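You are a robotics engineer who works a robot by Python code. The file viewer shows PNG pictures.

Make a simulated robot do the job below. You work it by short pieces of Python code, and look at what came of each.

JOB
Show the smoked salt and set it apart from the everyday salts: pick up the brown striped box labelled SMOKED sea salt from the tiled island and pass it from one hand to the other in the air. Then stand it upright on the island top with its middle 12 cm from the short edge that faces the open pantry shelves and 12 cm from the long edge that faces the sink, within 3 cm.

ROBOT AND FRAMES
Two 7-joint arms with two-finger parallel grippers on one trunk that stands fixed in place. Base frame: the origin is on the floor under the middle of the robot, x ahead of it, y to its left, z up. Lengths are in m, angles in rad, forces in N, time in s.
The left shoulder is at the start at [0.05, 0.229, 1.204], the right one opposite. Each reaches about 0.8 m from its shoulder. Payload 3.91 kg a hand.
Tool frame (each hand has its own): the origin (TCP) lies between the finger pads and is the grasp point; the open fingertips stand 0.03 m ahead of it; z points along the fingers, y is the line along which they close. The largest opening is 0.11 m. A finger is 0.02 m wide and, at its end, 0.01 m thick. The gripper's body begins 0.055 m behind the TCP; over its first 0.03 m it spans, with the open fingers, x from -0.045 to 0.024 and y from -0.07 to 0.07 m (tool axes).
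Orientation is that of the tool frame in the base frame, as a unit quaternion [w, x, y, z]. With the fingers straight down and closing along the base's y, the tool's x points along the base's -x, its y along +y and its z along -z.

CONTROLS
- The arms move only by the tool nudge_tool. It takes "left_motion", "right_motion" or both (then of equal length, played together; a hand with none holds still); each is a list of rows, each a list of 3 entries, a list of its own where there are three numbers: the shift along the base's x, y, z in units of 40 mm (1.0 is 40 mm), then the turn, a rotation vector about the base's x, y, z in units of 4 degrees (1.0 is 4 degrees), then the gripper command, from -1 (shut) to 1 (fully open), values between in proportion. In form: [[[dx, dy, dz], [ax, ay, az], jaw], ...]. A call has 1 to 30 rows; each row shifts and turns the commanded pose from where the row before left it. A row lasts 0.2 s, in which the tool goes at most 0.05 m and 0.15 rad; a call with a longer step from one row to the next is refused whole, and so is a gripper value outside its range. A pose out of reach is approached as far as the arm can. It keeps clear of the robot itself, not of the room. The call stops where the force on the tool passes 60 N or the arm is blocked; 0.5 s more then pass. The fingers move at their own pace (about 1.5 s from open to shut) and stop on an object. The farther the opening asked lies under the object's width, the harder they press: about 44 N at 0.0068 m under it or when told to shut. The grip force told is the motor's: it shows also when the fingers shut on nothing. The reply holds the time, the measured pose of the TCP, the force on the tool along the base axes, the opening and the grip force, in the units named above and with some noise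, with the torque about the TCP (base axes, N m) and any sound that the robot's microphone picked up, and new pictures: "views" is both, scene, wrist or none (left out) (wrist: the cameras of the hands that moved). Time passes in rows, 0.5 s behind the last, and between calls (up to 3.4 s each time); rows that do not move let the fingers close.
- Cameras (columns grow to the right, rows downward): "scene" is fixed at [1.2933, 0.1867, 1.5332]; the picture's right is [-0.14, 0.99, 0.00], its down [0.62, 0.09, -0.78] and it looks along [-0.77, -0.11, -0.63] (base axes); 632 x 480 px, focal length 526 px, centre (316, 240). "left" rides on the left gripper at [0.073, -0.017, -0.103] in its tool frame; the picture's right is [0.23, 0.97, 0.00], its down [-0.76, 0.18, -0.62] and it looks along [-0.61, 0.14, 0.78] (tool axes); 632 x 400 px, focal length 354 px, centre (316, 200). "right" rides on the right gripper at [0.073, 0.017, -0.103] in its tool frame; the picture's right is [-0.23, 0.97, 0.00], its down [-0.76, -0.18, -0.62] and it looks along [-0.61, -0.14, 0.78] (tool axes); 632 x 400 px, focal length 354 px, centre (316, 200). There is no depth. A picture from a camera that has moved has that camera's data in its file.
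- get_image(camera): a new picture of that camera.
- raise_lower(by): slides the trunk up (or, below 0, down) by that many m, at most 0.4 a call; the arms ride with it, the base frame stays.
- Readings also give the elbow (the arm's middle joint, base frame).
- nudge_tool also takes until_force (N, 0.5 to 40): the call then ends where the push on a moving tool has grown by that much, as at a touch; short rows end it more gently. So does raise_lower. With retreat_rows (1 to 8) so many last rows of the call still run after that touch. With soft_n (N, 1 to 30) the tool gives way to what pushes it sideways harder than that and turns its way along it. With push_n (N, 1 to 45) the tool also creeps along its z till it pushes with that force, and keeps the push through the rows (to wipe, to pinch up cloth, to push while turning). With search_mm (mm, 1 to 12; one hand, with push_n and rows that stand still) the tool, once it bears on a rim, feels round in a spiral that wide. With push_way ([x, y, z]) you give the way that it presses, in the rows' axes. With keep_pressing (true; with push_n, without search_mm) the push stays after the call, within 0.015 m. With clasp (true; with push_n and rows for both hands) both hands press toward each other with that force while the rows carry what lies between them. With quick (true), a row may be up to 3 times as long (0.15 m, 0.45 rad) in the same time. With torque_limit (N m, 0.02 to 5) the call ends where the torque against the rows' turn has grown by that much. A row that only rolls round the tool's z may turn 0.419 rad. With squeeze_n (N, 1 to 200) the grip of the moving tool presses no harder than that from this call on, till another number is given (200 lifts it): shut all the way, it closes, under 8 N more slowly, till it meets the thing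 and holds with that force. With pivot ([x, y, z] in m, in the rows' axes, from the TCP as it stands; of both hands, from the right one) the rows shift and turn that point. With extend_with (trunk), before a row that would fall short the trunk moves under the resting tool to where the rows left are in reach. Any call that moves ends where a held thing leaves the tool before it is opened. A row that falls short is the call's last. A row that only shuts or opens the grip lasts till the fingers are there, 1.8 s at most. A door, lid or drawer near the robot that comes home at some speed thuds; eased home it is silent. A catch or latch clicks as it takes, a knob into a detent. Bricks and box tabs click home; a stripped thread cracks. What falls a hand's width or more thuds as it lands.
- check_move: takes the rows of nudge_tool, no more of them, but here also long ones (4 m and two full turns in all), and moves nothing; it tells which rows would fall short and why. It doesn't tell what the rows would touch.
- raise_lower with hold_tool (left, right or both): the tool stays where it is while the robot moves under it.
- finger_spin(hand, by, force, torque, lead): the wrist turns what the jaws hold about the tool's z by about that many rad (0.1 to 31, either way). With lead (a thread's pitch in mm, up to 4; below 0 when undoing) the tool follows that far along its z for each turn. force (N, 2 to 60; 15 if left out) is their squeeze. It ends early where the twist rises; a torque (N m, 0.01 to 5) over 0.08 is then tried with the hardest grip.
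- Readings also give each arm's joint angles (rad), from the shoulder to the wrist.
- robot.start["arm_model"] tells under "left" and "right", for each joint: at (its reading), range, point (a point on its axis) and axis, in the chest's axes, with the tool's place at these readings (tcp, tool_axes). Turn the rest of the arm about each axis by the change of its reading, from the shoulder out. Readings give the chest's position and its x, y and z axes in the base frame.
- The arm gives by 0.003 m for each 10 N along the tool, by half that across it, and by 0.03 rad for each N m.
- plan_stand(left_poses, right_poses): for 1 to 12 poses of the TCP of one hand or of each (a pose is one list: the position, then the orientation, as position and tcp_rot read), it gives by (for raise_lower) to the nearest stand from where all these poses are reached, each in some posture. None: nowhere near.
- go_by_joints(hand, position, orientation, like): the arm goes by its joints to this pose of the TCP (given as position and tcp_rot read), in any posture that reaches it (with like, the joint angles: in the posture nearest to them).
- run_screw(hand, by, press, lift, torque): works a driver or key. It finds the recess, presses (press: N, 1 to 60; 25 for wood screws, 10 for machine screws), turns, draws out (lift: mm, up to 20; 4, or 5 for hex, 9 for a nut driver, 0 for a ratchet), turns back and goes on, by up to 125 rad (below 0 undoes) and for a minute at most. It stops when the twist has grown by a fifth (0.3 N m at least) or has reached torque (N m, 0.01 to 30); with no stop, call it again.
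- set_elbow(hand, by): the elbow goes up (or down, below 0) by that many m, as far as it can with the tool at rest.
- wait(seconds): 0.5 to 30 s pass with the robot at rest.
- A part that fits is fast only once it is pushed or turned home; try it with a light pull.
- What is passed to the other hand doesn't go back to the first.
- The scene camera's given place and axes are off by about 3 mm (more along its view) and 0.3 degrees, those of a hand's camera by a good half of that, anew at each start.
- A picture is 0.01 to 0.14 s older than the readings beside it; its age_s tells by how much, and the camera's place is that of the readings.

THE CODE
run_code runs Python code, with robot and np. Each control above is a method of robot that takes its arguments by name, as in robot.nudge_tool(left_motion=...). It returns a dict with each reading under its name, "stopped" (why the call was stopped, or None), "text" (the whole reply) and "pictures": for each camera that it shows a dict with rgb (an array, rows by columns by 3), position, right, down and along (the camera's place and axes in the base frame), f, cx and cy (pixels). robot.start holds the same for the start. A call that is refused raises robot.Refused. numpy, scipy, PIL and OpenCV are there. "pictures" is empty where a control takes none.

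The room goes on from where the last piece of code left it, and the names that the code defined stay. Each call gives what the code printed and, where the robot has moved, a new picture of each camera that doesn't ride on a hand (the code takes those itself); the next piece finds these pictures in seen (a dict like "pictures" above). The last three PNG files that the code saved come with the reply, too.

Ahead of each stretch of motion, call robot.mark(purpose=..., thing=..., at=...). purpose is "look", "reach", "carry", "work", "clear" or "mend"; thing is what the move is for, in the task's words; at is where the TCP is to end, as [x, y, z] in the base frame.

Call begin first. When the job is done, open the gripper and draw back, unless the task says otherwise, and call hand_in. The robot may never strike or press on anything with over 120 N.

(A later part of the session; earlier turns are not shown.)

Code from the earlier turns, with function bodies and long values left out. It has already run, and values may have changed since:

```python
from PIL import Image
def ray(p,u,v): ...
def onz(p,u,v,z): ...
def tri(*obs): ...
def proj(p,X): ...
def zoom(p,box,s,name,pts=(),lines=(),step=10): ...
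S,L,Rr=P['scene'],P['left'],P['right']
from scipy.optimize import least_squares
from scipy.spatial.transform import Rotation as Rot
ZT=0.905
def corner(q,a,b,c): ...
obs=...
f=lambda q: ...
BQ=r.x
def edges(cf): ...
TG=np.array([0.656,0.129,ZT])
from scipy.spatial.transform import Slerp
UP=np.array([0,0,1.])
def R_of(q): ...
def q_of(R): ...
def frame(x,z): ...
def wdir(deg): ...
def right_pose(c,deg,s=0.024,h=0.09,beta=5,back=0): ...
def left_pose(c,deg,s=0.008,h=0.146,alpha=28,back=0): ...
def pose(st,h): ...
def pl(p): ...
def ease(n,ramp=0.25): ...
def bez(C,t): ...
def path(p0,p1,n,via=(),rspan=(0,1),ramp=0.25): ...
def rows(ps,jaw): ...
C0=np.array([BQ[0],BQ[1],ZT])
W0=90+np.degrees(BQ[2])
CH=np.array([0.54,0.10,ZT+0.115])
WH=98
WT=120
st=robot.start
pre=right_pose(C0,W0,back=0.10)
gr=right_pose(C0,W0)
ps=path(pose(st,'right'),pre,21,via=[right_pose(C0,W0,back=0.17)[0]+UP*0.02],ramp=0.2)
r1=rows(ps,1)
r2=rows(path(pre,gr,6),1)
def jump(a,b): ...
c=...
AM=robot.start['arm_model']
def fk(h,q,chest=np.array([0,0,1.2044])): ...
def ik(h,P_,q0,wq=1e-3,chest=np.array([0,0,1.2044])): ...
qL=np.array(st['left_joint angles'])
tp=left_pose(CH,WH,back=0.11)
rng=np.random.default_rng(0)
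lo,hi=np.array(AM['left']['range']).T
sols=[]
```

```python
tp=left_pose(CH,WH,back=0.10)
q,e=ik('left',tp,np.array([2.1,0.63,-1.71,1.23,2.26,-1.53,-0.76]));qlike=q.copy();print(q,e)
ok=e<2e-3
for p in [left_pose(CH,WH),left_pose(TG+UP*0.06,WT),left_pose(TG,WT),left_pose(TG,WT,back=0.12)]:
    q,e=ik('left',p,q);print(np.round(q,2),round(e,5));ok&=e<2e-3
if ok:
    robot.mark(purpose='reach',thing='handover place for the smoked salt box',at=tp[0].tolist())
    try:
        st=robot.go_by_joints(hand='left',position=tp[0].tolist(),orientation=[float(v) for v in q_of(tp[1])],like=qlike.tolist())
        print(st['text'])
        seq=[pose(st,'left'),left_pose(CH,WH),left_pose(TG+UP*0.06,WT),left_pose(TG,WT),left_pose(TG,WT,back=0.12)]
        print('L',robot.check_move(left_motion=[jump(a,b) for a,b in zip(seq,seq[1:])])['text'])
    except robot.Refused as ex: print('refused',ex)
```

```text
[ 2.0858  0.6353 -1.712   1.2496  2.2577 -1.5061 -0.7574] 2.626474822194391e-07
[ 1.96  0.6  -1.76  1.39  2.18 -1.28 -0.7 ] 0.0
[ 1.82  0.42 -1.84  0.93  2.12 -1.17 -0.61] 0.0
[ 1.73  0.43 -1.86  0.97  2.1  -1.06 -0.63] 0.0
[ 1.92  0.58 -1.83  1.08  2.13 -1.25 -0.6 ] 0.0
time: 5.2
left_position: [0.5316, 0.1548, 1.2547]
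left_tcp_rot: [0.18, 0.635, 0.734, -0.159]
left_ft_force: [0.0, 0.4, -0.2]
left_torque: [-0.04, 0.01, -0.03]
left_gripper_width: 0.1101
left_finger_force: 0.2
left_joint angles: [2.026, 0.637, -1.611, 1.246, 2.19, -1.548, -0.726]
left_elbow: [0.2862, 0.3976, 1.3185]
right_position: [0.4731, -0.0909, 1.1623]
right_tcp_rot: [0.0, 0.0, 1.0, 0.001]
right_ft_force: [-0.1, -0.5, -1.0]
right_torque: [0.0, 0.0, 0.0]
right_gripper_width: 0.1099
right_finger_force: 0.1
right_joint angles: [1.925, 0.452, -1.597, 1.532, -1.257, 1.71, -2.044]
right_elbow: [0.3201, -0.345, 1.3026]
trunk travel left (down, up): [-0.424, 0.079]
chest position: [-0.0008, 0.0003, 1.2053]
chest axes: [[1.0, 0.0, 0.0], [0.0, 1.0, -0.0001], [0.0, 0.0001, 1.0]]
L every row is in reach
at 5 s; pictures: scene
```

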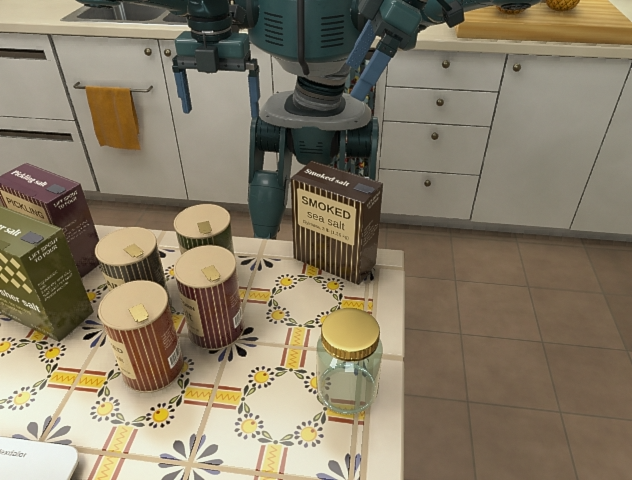

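```python
print('pickling top',[onz(S,*q,1.095) for q in [(26,163),(80,184),(50,203)]])
def save(p,name,s=2): Image.fromarray(p['rgb']).resize((p['rgb'].shape[1]*s,p['rgb'].shape[0]*s),Image.LANCZOS).save(name)
ps=path(pose(st,'right'),pre,19,via=[right_pose(C0,W0,back=0.17)[0]+UP*0.02],ramp=0.18)
r1=rows(ps,1)
c=robot.check_move(right_motion=r1+r2)['text'];print(c)
if c.startswith('every'):
    robot.mark(purpose='reach',thing='brown striped SMOKED sea salt box',at=gr[0].tolist())
    st=robot.nudge_tool(right_motion=r1,views='wrist');print(st['text'])
    R1=st['pictures']['right'];L1=robot.get_image(camera='left')['pictures']['left']
    E=edges(lambda a,b,c:corner(BQ,a,b,c))
    IE=[((0.536,0.249,ZT),(0.536,0.0,ZT)),((0.536,0.249,ZT),(0.9,0.249,ZT))]
    zoom(R1,(0,0,632,400),2,'a.png',lines=E,step=50)
    zoom(L1,(0,0,632,400),2,'b.png',lines=E+IE,pts=[TG],step=50)
```

```text
pickling top [array([ 0.6271, -0.3762,  1.095 ]), array([ 0.6736, -0.2603,  1.095 ]), array([ 0.7268, -0.2792,  1.095 ])]
rows 19 max step 0.0156 0.1407
every row is in reach
time: 9.3
left_position: [0.5313, 0.1544, 1.2546]
left_tcp_rot: [0.18, 0.635, 0.734, -0.159]
left_ft_force: [-0.3, 0.4, 0.2]
left_torque: [0.04, 0.03, 0.0]
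left_gripper_width: 0.1101
left_finger_force: 0.1
left_joint angles: [2.025, 0.639, -1.609, 1.248, 2.19, -1.548, -0.724]
left_elbow: [0.2878, 0.4001, 1.32]
right_position: [0.5302, 0.0105, 1.0039]
right_tcp_rot: [-0.361, 0.623, 0.394, 0.572]
right_ft_force: [-0.6, 0.2, -0.3]
right_torque: [0.0, -0.01, -0.02]
right_gripper_width: 0.1099
right_finger_force: 0.0
right_joint angles: [0.904, 0.616, -1.25, 1.639, -0.702, 0.18, -1.419]
right_elbow: [0.261, -0.3923, 1.0471]
right joints allow a turn about the tool's z of: [6.109, -2.094]
trunk travel left (down, up): [-0.424, 0.079]
chest position: [-0.0008, 0.0002, 1.2055]
chest axes: [[1.0, 0.0, 0.0], [0.0, 1.0, 0.0], [0.0, 0.0, 1.0]]
at 9 s; pictures: scene, a.png, b.png
```

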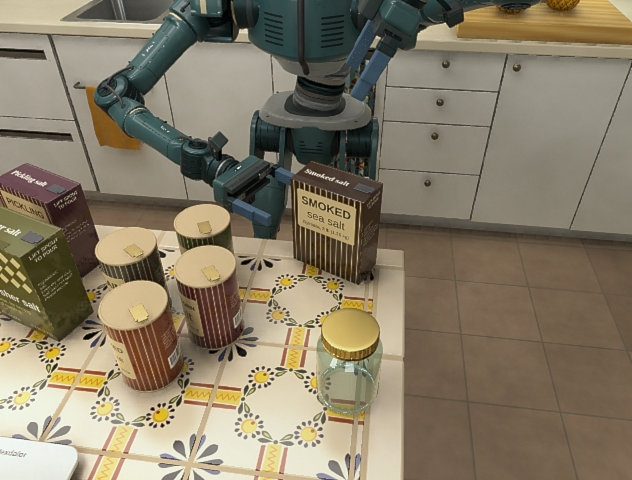

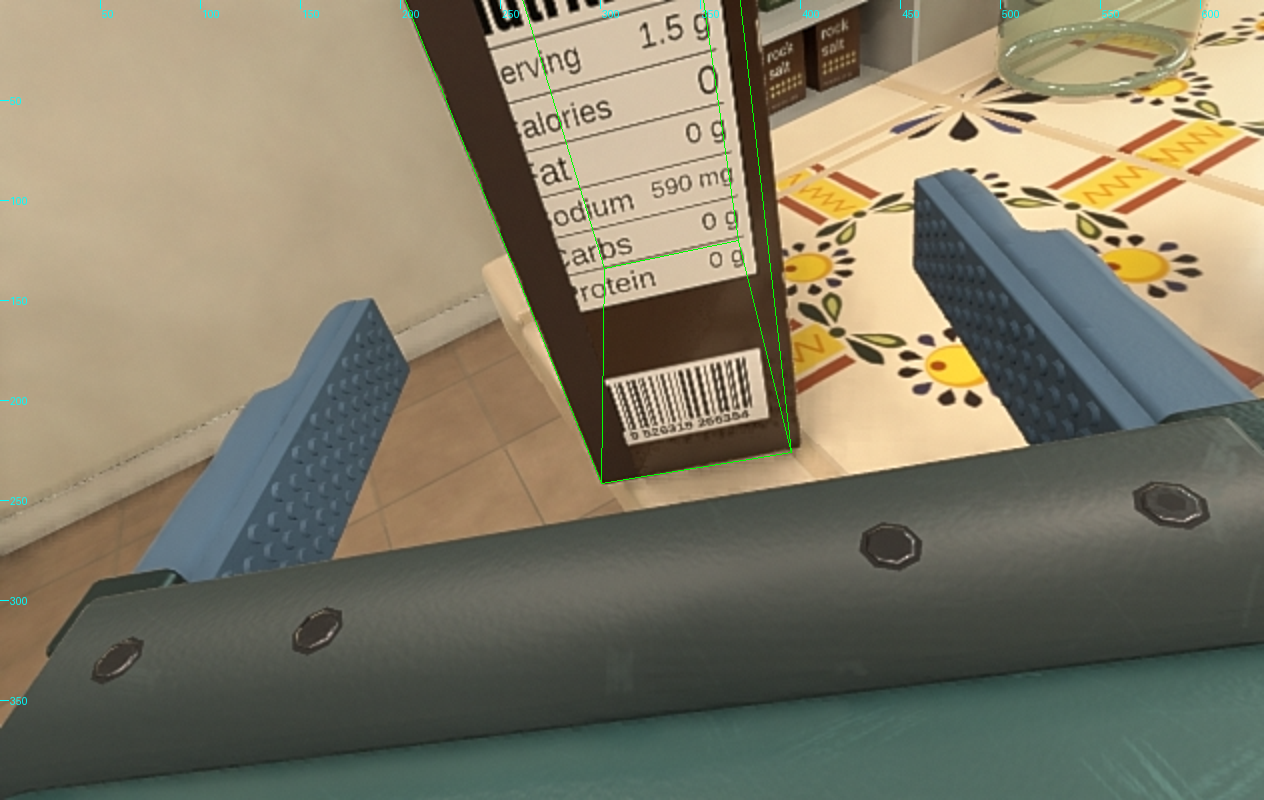

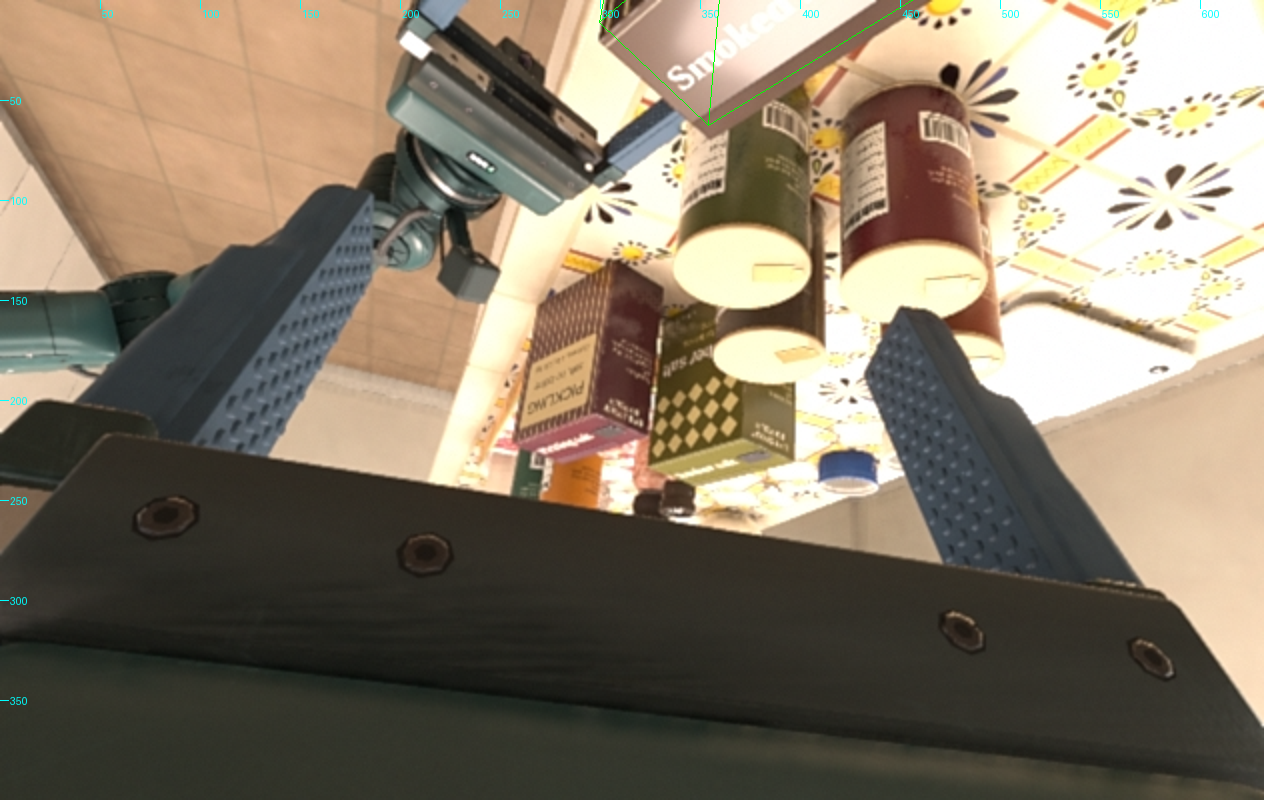

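```python
obs+= [(R1,(-1,-1,0),(301,241.5)),(R1,(1,-1,0),(400,223.5)),(L1,(1,-1,1),(356,68)),(L1,(-1,-1,1),(301,20))]
r=least_squares(f,BQ);BQ=r.x;print(BQ,np.degrees(BQ[2]),np.round(r.fun,1))
C0=np.array([BQ[0],BQ[1],ZT]);W0=90+np.degrees(BQ[2])
gr=right_pose(C0,W0)
ps=path(pose(st,'right'),gr,7,ramp=0.35)
Z=lambda j:[[0,0,0],[0,0,0],j]
st=robot.nudge_tool(right_motion=rows(ps,[1,1,1,1,1,0.8,0.6])+[Z(-1),Z(-1),Z(-1)],views='wrist');print(st['text'])
R2=st['pictures']['right'];save(R2,'a.png')
```

```text
[ 0.5855  0.1235 -0.4285  0.066   0.1331  0.1752] -24.55277149334815 [-0.4  0.9 -0.4  2.1 -0.3 -1.4  0.5 -0.3  0.9 -1.1  1.4 -1.7 -0.4 -1.6
 -2.4  0.7  0.5  3.2  1.2  1.1  0.3  1.7  0.2 -1.2 -1.4 -5.2]
rows 7 max step 0.0194 0.0029
time: 12.2
left_position: [0.5315, 0.1546, 1.2545]
left_tcp_rot: [0.18, 0.635, 0.734, -0.159]
left_ft_force: [0.1, 0.7, -0.4]
left_mean force: [0.19, -0.21, 0.27]
left_torque: [-0.04, 0.02, 0.0]
left_gripper_width: 0.1101
left_finger_force: 0.1
left_joint angles: [2.025, 0.639, -1.609, 1.248, 2.19, -1.548, -0.724]
left_elbow: [0.2878, 0.4001, 1.32]
right_position: [0.5765, 0.1013, 0.9943]
right_tcp_rot: [-0.366, 0.619, 0.4, 0.568]
right_ft_force: [-2.6, -1.7, 1.1]
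right_mean force: [-1.02, 1.33, 1.04]
right_torque: [-0.71, 0.77, 0.11]
right_gripper_width: 0.0658
right_finger_force: 44.5
right_joint angles: [0.962, 0.284, -1.248, 1.285, -0.733, 0.229, -1.445]
right_elbow: [0.2987, -0.2976, 1.0396]
right joints allow a turn about the tool's z of: [5.934, -1.92]
trunk travel left (down, up): [-0.424, 0.079]
chest position: [-0.0006, 0.0004, 1.2055]
chest axes: [[1.0, 0.0, -0.0002], [0.0, 1.0, -0.0002], [0.0002, 0.0002, 1.0]]
at 12 s; pictures: scene, a.png
```

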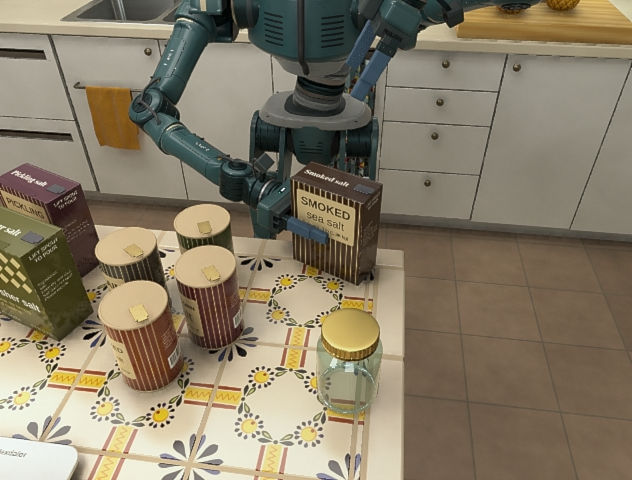

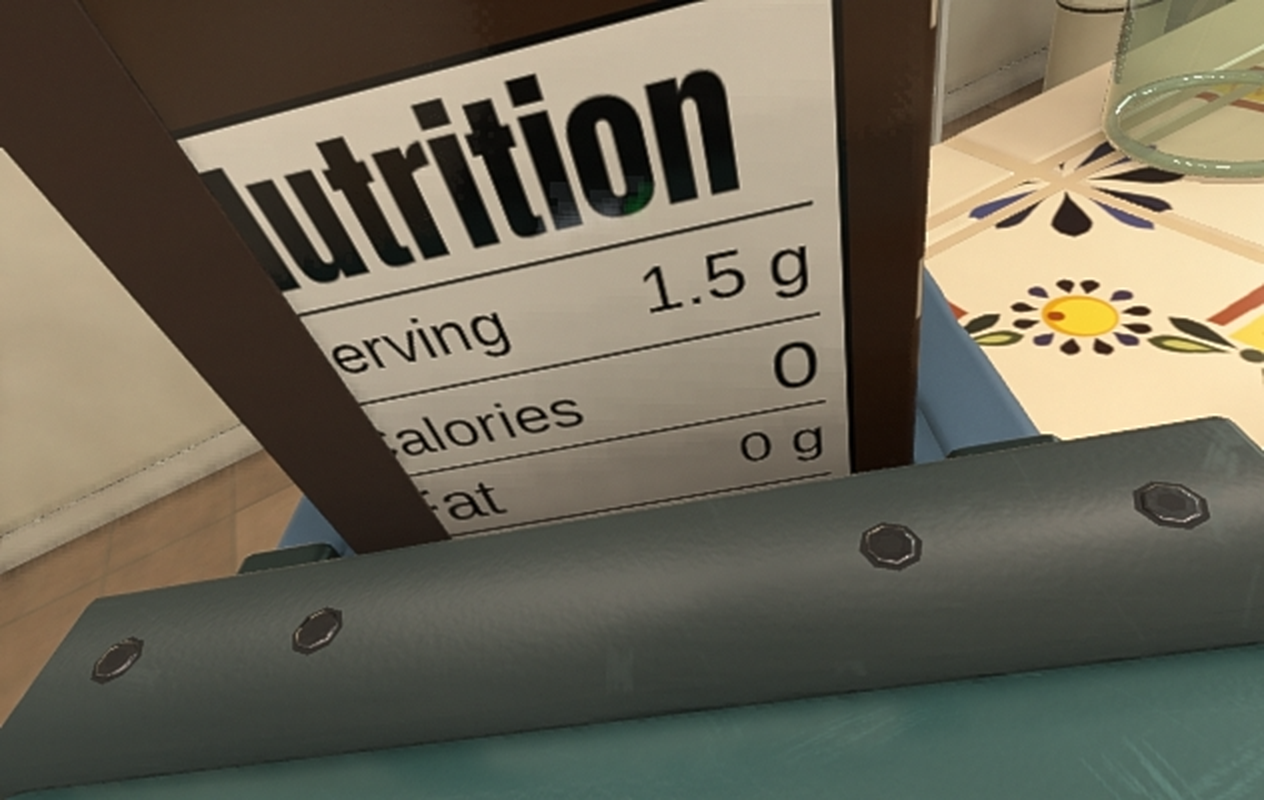

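```python
G_R=pose(st,'right')
ho=right_pose(CH,WH)
ps=path(G_R,ho,11,via=[G_R[0]+UP*0.085],rspan=(0.15,1),ramp=0.3)
rr=rows(ps,-1);c=robot.check_move(right_motion=rr)['text'];print(c)
if c.startswith('every'):
    robot.mark(purpose='carry',thing='smoked salt box, up to the left hand',at=ho[0].tolist())
    st=robot.nudge_tool(right_motion=rr,views='both');print(st['text'])
    now=pose(st,'right')
    cf=lambda a,b,c:now[0]+(now[1]*G_R[1].inv()).apply(corner(BQ,a,b,c)-G_R[0])
    S3=robot.get_image(camera='scene')['pictures']['scene'];L3=robot.get_image(camera='left')['pictures']['left'];R3=st['pictures']['right']
    zoom(S3,(180,20,440,280),4,'a.png',lines=edges(cf),step=20)
    zoom(L3,(0,0,632,400),2,'b.png',lines=edges(cf),step=50)
    save(R3,'c.png')
```

```text
rows 11 max step 0.0165 0.0768
every row is in reach
time: 15.4
left_position: [0.5327, 0.155, 1.2541]
left_tcp_rot: [0.18, 0.636, 0.733, -0.16]
left_ft_force: [-0.1, 0.4, -0.4]
left_torque: [0.0, 0.01, -0.02]
left_gripper_width: 0.1101
left_finger_force: 0.1
left_joint angles: [2.026, 0.637, -1.607, 1.244, 2.19, -1.55, -0.724]
left_elbow: [0.2836, 0.397, 1.3186]
right_position: [0.5437, 0.077, 1.11]
right_tcp_rot: [-0.509, 0.486, 0.557, 0.442]
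right_ft_force: [-0.5, -1.3, -14.1]
right_torque: [-0.28, -0.06, -0.02]
right_gripper_width: 0.0658
right_finger_force: 44.5
right_joint angles: [1.244, 0.302, -1.23, 1.131, -0.548, 0.962, -1.415]
right_elbow: [0.3383, -0.3018, 1.1131]
right joints allow a turn about the tool's z of: [5.061, -1.745]
trunk travel left (down, up): [-0.424, 0.079]
chest position: [0.0005, 0.0006, 1.203]
chest axes: [[1.0, 0.0, -0.0012], [0.0, 1.0, -0.0002], [0.0012, 0.0002, 1.0]]
at 15 s; pictures: scene, a.png, b.png, c.png
```

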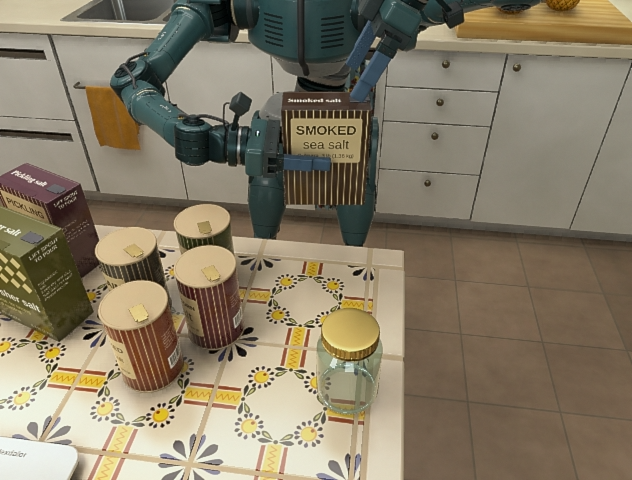

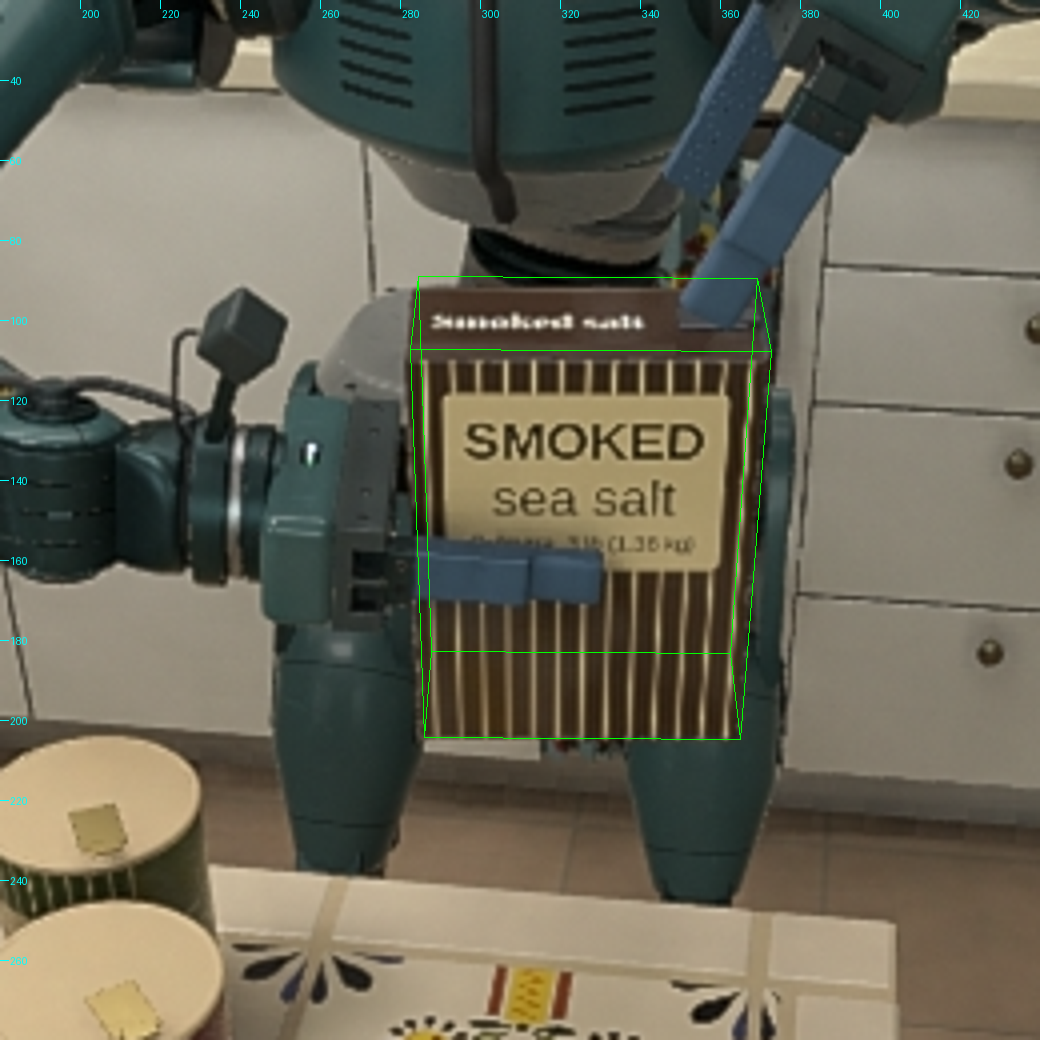

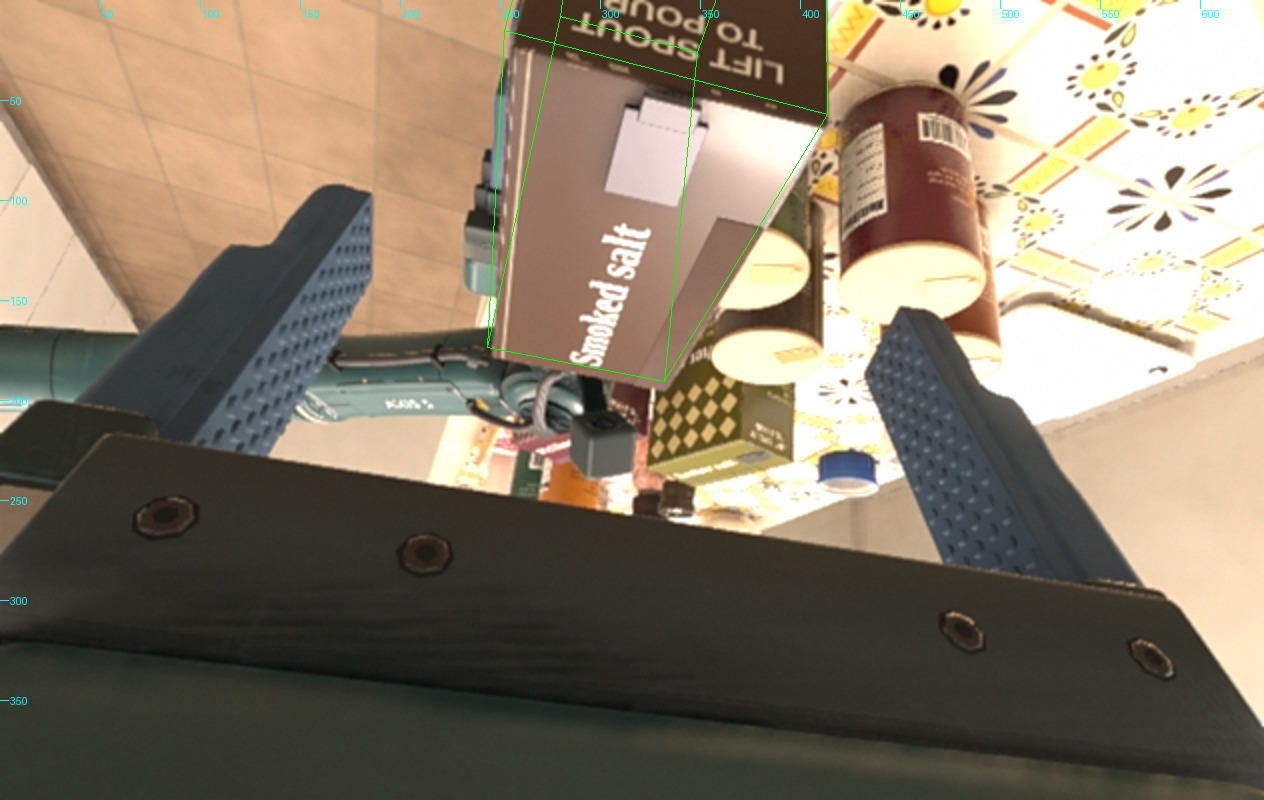

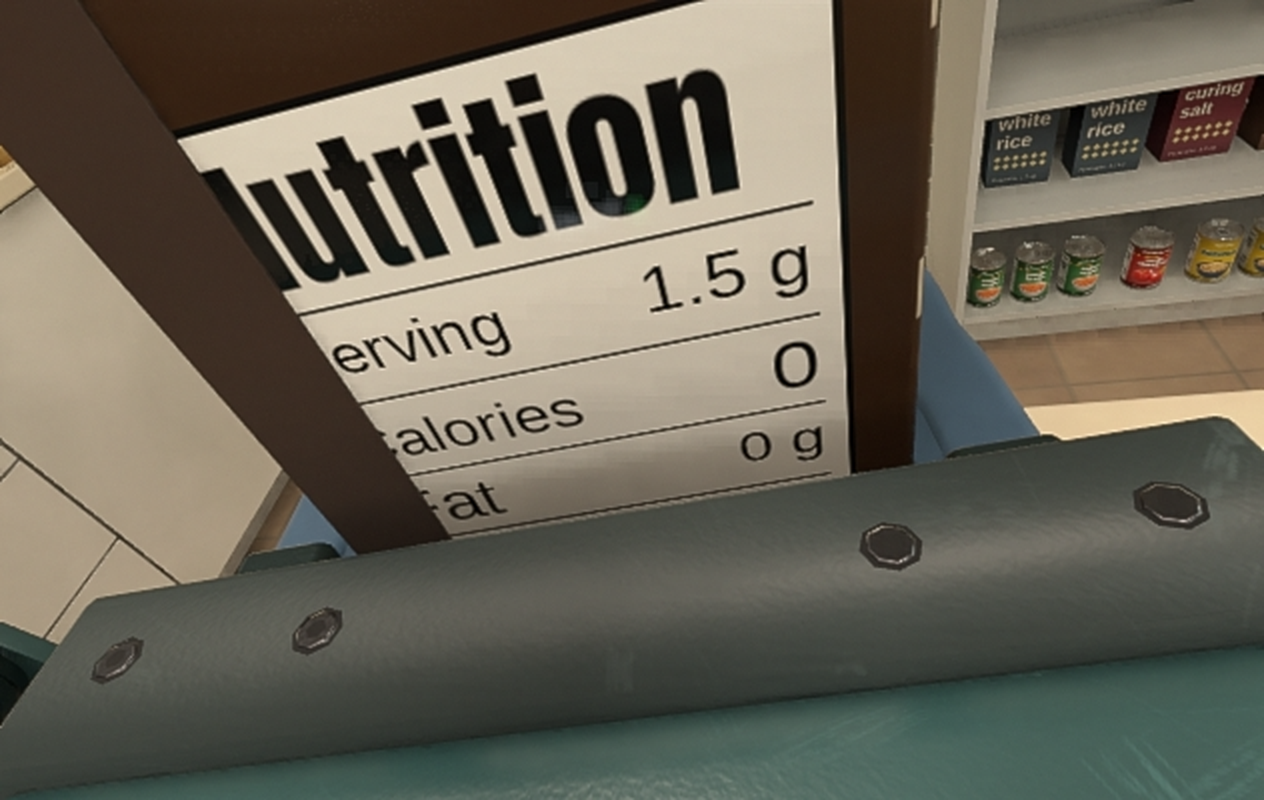

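```python
now=pose(st,'right');zr=now[1].apply([0,0,1]);yr=now[1].apply([0,1,0])
WHa=np.degrees(np.arctan2(zr[1],zr[0]));hR=G_R[0][2]-ZT
CHa=now[0]+wdir(WHa)*0.024-UP*hR;print(WHa,CHa,zr,yr)
lg=left_pose(CHa,WHa,s=0.007,h=0.144)
rl=rows(path(pose(st,'left'),lg,7,ramp=0.35),[1,1,1,1,1,0.8,0.6])+[Z(-1),Z(-1),Z(-1)]
c=robot.check_move(left_motion=rl)['text'];print(c)
if c.startswith('every'):
    robot.mark(purpose='reach',thing='smoked salt box in the right hand',at=lg[0].tolist())
    st=robot.nudge_tool(left_motion=rl,views='both');print(st['text'])
    S4=st['pictures']['scene'];L4=st['pictures']['left']
    zoom(S4,(180,20,440,280),4,'a.png',step=20);save(L4,'b.png')
```

```text
97.92423253618436 [0.5404 0.1008 1.0207] [-0.1373  0.9863 -0.0919] [ 0.9905  0.1376 -0.0024]
rows 7 max step 0.0192 0.0012
every row is in reach
time: 18.3
left_position: [0.5392, 0.1068, 1.1631]
left_tcp_rot: [0.182, 0.64, 0.73, -0.159]
left_ft_force: [-1.8, -0.6, -0.4]
left_mean force: [-2.66, -0.52, 0.14]
left_torque: [-0.03, 0.12, -0.01]
left_gripper_width: 0.066
left_finger_force: 44.0
left_joint angles: [1.894, 0.611, -1.665, 1.389, 2.112, -1.318, -0.672]
left_elbow: [0.3045, 0.39, 1.2872]
right_position: [0.5441, 0.0791, 1.1103]
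right_tcp_rot: [-0.508, 0.487, 0.556, 0.443]
right_ft_force: [3.0, 1.2, -13.5]
right_mean force: [2.82, 0.61, -13.27]
right_torque: [-0.3, -0.04, -0.09]
right_gripper_width: 0.0658
right_finger_force: 44.2
right_joint angles: [1.244, 0.302, -1.23, 1.131, -0.548, 0.958, -1.414]
right_elbow: [0.3383, -0.3018, 1.1131]
left joints allow a turn about the tool's z of: [2.443, -4.014]
trunk travel left (down, up): [-0.424, 0.079]
chest position: [0.0014, 0.0008, 1.2024]
chest axes: [[1.0, 0.0, -0.0012], [0.0, 1.0, -0.0002], [0.0012, 0.0002, 1.0]]
at 18 s; pictures: scene, a.png, b.png
```

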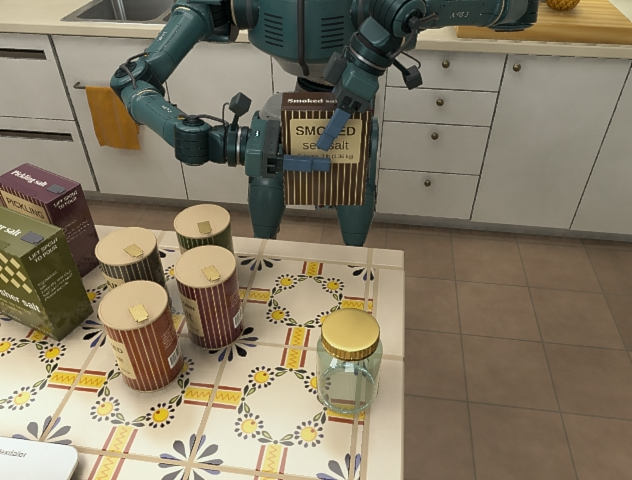

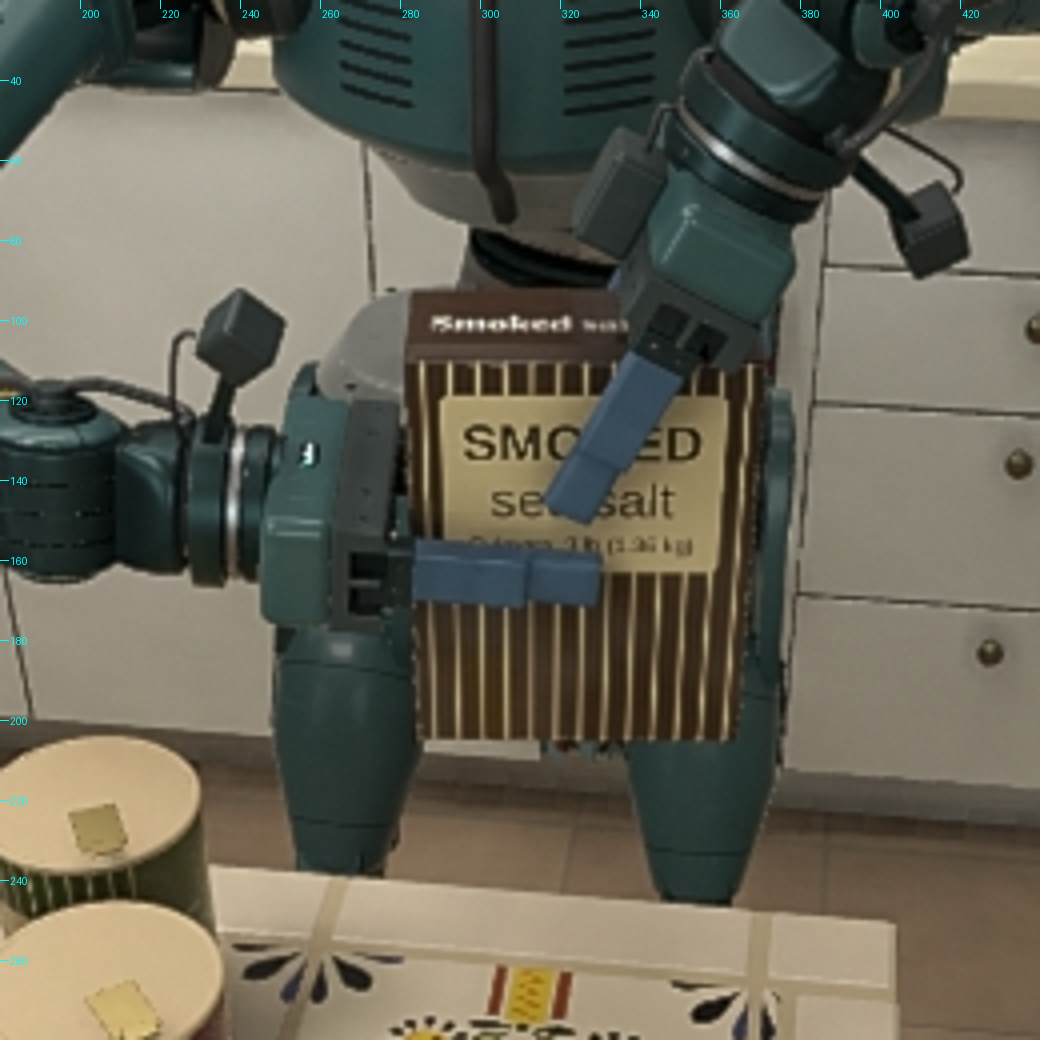

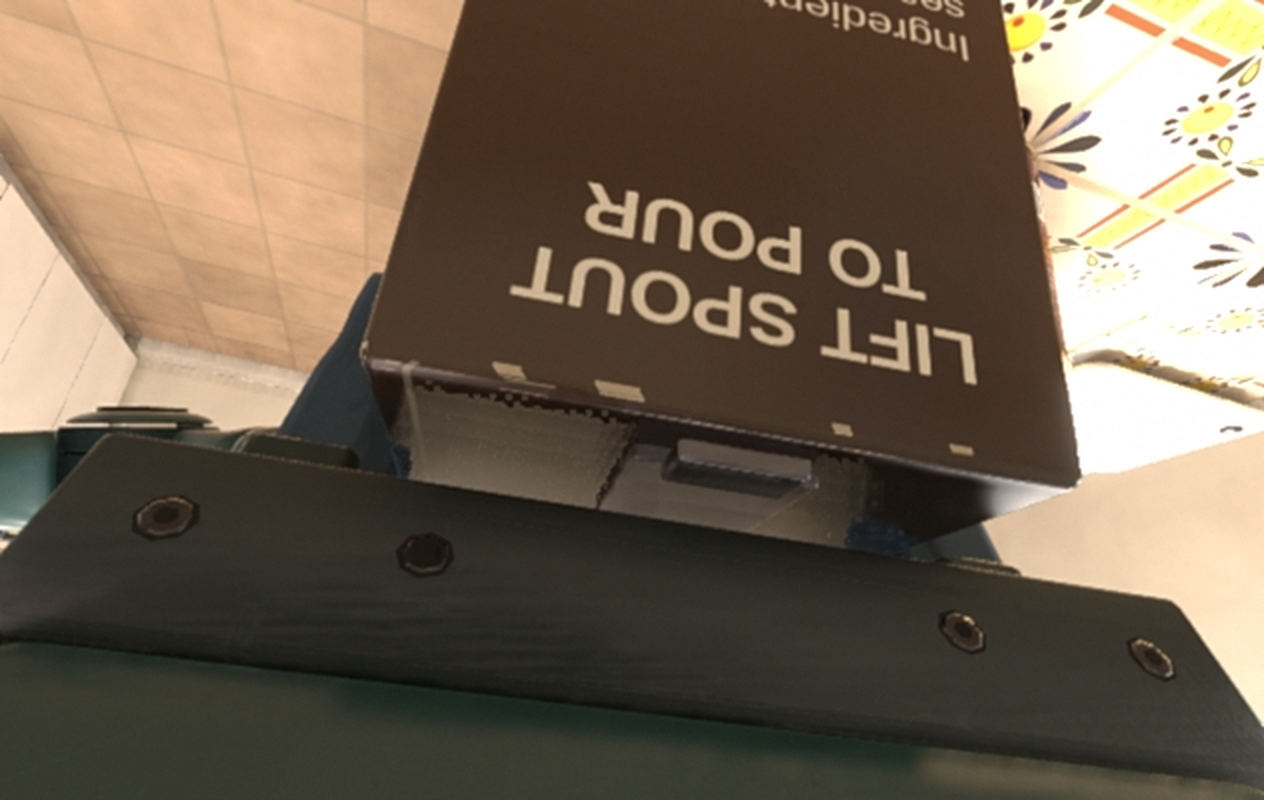

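```python
G_L=pose(st,'left');now=pose(st,'right')
end=(now[0]-zr*0.135+np.array([-0.06,0,0.005]),now[1])
ps=path(now,end,8,via=[now[0]-zr*0.12,now[0]-zr*0.125],ramp=0.3)
print([np.round(now[1].inv().apply(p[0]-now[0]),3).tolist() for p in ps])
rr=[Z(1)]+rows(ps,1);c=robot.check_move(right_motion=rr)['text'];print(c)
if c.startswith('every'):
    robot.mark(purpose='clear',thing='smoked salt box, now in the left hand',at=end[0].tolist())
    st=robot.nudge_tool(right_motion=rr,views='scene');print(st['text'])
    S5=st['pictures']['scene'];L5=robot.get_image(camera='left')['pictures']['left']
    zoom(S5,(260,70,400,220),7,'a.png');save(L5,'b.png')
```

```text
[[0.0, 0.0, 0.0], [0.0, 0.0, -0.017], [0.0, -0.0, -0.055], [0.0, -0.002, -0.087], [0.001, -0.007, -0.108], [0.002, -0.017, -0.12], [0.003, -0.032, -0.125], [0.005, -0.05, -0.127], [0.006, -0.059, -0.127]]
rows 8 max step 0.0375 0.0
every row is in reach
time: 21.1
left_position: [0.54, 0.1065, 1.1593]
left_tcp_rot: [0.184, 0.639, 0.73, -0.156]
left_ft_force: [-1.0, -0.2, -7.5]
left_torque: [0.09, 0.06, 0.03]
left_gripper_width: 0.066
left_finger_force: 43.5
left_joint angles: [1.887, 0.613, -1.669, 1.396, 2.103, -1.307, -0.672]
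left_elbow: [0.3031, 0.391, 1.282]
right_position: [0.4995, -0.0557, 1.1281]
right_tcp_rot: [-0.51, 0.484, 0.557, 0.443]
right_ft_force: [-0.1, -0.2, -0.1]
right_torque: [-0.01, 0.0, -0.01]
right_gripper_width: 0.1099
right_finger_force: 0.0
right_joint angles: [1.175, 0.709, -1.152, 1.471, -0.483, 1.047, -1.384]
right_elbow: [0.2804, -0.4159, 1.1156]
right joints allow a turn about the tool's z of: [5.236, -1.92]
trunk travel left (down, up): [-0.424, 0.079]
chest position: [0.0007, -0.0002, 1.2057]
chest axes: [[1.0, 0.0, -0.0012], [0.0, 1.0, -0.0002], [0.0012, 0.0002, 1.0]]
at 21 s; pictures: scene, a.png, b.png
```

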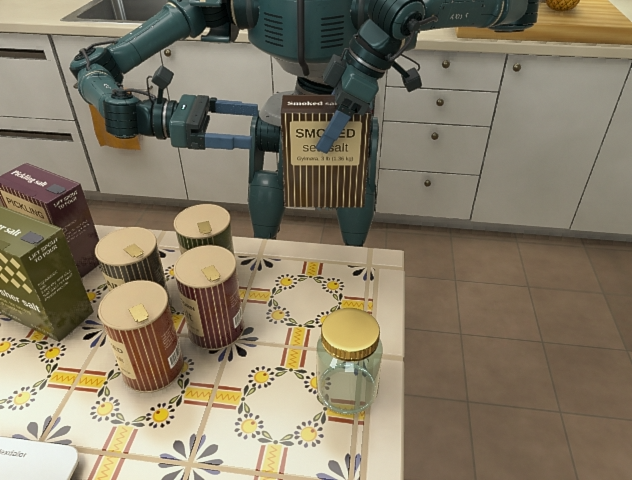

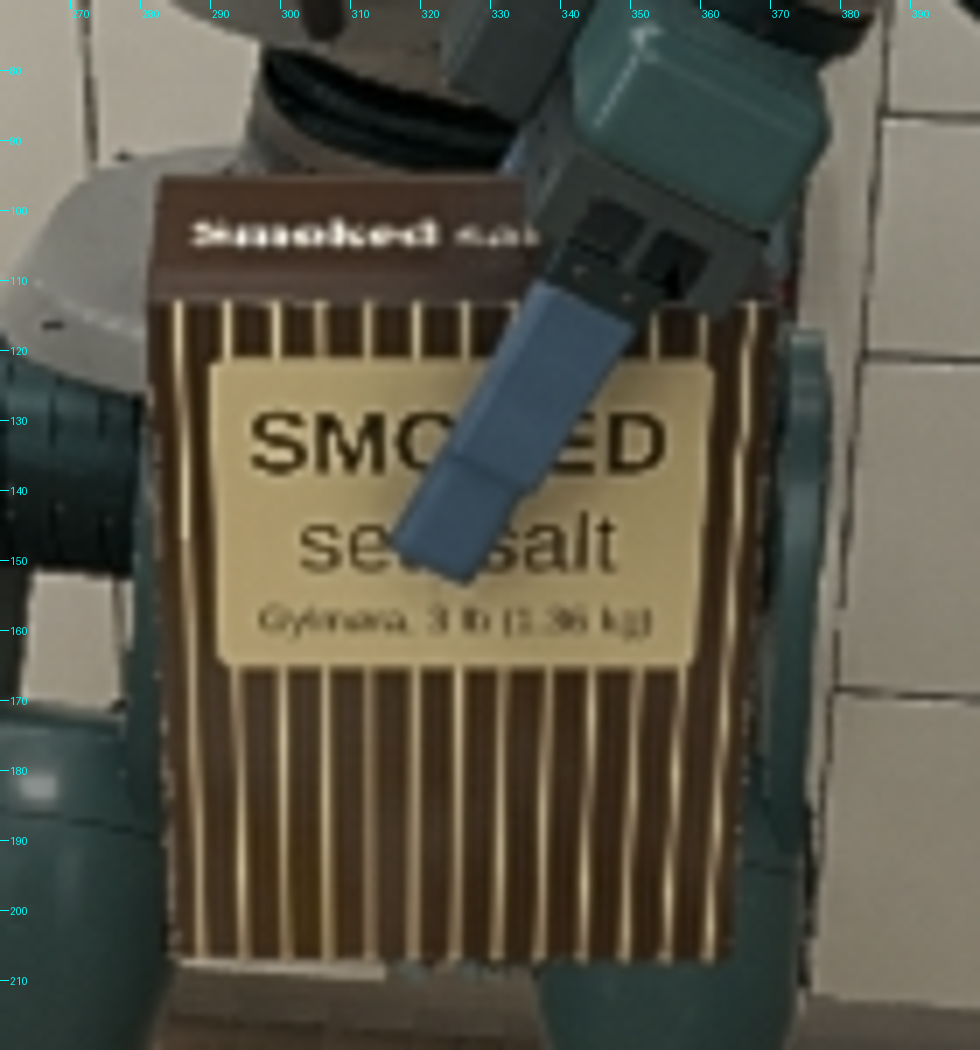

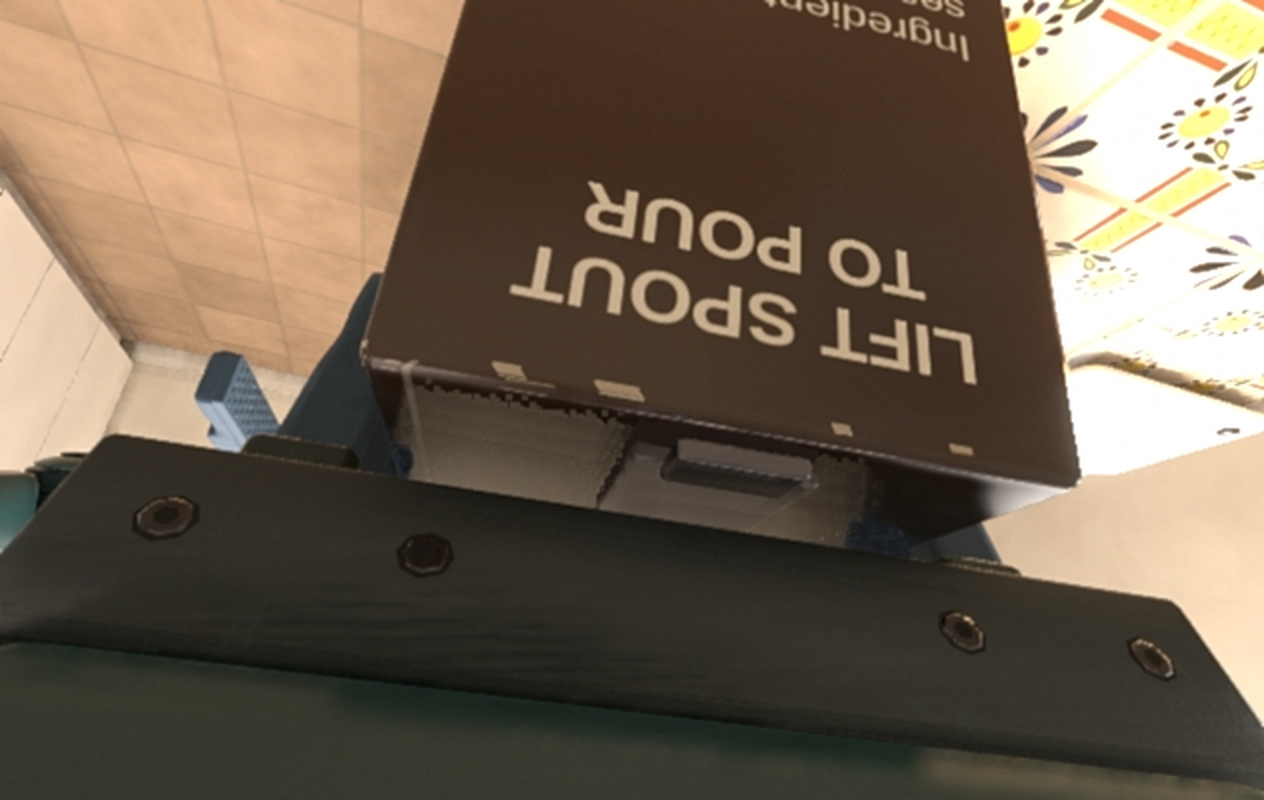

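```python
Rz=Rot.from_rotvec(UP*np.radians(WT-WHa))
place=(TG+wdir(WT)*0.006+UP*0.142,Rz*G_L[1])
above=(place[0]+UP*0.012,place[1])
now=pose(st,'left')
ps=path(now,above,11,via=[above[0]+UP*0.085],rspan=(0,0.85),ramp=0.35)
rl=rows(ps,-1);dn=[[[0,0,-0.06],[0,0,0],-1]]*9
c=robot.check_move(left_motion=rl+dn)['text'];print(c,place[0])
if c.startswith('every'):
    robot.mark(purpose='carry',thing='smoked salt box, to its place on the island top',at=place[0].tolist())
    st=robot.nudge_tool(left_motion=rl);print(st['stopped'],st['left_position'],st['left_ft_force'],st['left_torque'])
    if st['stopped'] is None:
        st=robot.nudge_tool(left_motion=dn,until_force=10,views='both');print(st['text'])
        S6=st['pictures']['scene']
        qT=np.array([TG[0],TG[1],np.radians(WT-90),0.067,0.133,0.173])
        zoom(S6,(250,140,430,340),5,'a.png',lines=edges(lambda a,b,c:corner(qT,a,b,c)))
```

```text
rows 11 max step 0.0222 0.0546
every row is in reach [0.653  0.1342 1.047 ]
None [0.6539, 0.1346, 1.0608] [-0.4, -0.4, -8.4] [0.06, 0.07, 0.02]
time: 25.9
left_position: [0.6532, 0.1332, 1.0495]
left_tcp_rot: [0.208, 0.486, 0.841, -0.119]
left_ft_force: [3.4, -1.9, 3.3]
left_torque: [0.5, 0.32, -0.03]
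left_gripper_width: 0.066
left_finger_force: 43.7
left_joint angles: [1.679, 0.428, -1.761, 0.956, 2.002, -1.101, -0.609]
left_elbow: [0.3396, 0.3392, 1.2306]
right_position: [0.4984, -0.0553, 1.1284]
right_tcp_rot: [-0.509, 0.483, 0.557, 0.443]
right_ft_force: [-0.2, -0.3, -0.9]
right_torque: [0.01, 0.0, -0.03]
right_gripper_width: 0.1099
right_finger_force: 0.0
right_joint angles: [1.175, 0.707, -1.152, 1.47, -0.483, 1.049, -1.386]
right_elbow: [0.2805, -0.4194, 1.1145]
left joints allow a turn about the tool's z of: [2.443, -3.84]
trunk travel left (down, up): [-0.424, 0.079]
chest position: [0.0003, -0.0003, 1.2039]
chest axes: [[1.0, 0.0, 0.0002], [0.0, 1.0, 0.0004], [-0.0002, -0.0004, 1.0]]
at 26 s; pictures: scene, a.png
```

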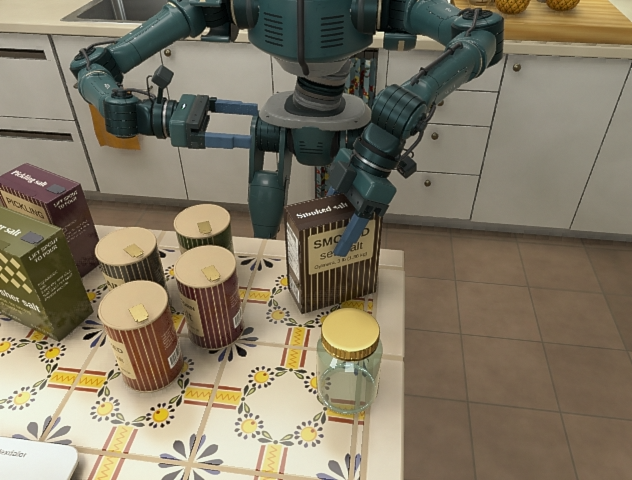

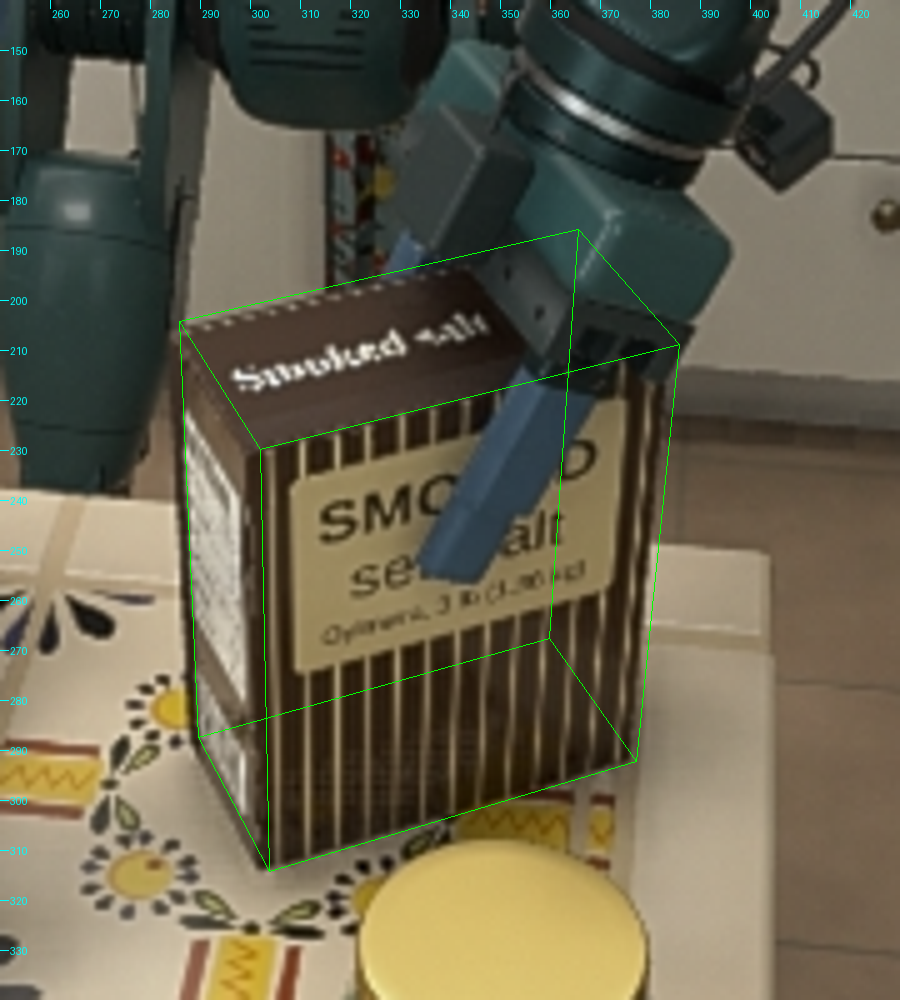

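```python
print(st['stopped'])
now=pose(st,'left');zl=now[1].apply([0,0,1])
end=(now[0]-zl*0.15+np.array([-0.05,0.03,0]),now[1])
ps=path(now,end,8,via=[now[0]-zl*0.11,now[0]-zl*0.135],ramp=0.3)
rl=[Z(1)]+rows(ps,1);c=robot.check_move(left_motion=rl)['text'];print(c)
if c.startswith('every'):
    robot.mark(purpose='clear',thing='smoked salt box standing on the island',at=end[0].tolist())
    st=robot.nudge_tool(left_motion=rl,views='both');print(st['text'])
    S7=st['pictures']['scene'];L7=st['pictures']['left']
    zoom(S7,(270,170,420,330),7,'a.png');zoom(L7,(0,0,632,400),2,'b.png',lines=edges(lambda a,b,c:corner(qT,a,b,c)),step=50)
    Image.fromarray(np.hstack([S['rgb'][140:,:420],S7['rgb'][140:,:420],np.clip(np.abs(S['rgb'].astype(int)-S7['rgb'])*3,0,255).astype(np.uint8)[140:,:420]])).save('c.png')
```

```text
None
rows 8 max step 0.0362 0.0
every row is in reach
time: 29.6
left_position: [0.5691, 0.2253, 1.1768]
left_tcp_rot: [0.21, 0.485, 0.84, -0.122]
left_ft_force: [-0.3, 0.1, -0.3]
left_torque: [0.01, 0.04, 0.03]
left_gripper_width: 0.1094
left_finger_force: 0.1
left_joint angles: [1.939, 0.813, -1.7, 1.363, 2.023, -1.326, -0.503]
left_elbow: [0.2627, 0.4416, 1.2827]
right_position: [0.4986, -0.0549, 1.1285]
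right_tcp_rot: [-0.51, 0.483, 0.557, 0.443]
right_ft_force: [-0.1, -0.5, -1.0]
right_torque: [-0.02, 0.0, 0.0]
right_gripper_width: 0.1099
right_finger_force: 0.1
right_joint angles: [1.176, 0.707, -1.15, 1.47, -0.483, 1.049, -1.384]
right_elbow: [0.2857, -0.4168, 1.1176]
left joints allow a turn about the tool's z of: [2.443, -3.84]
trunk travel left (down, up): [-0.424, 0.079]
chest position: [-0.0003, 0.0005, 1.2035]
chest axes: [[1.0, 0.0, 0.0], [0.0, 1.0, 0.0], [0.0, 0.0, 1.0]]
at 30 s; pictures: scene, a.png, b.png, c.png
```

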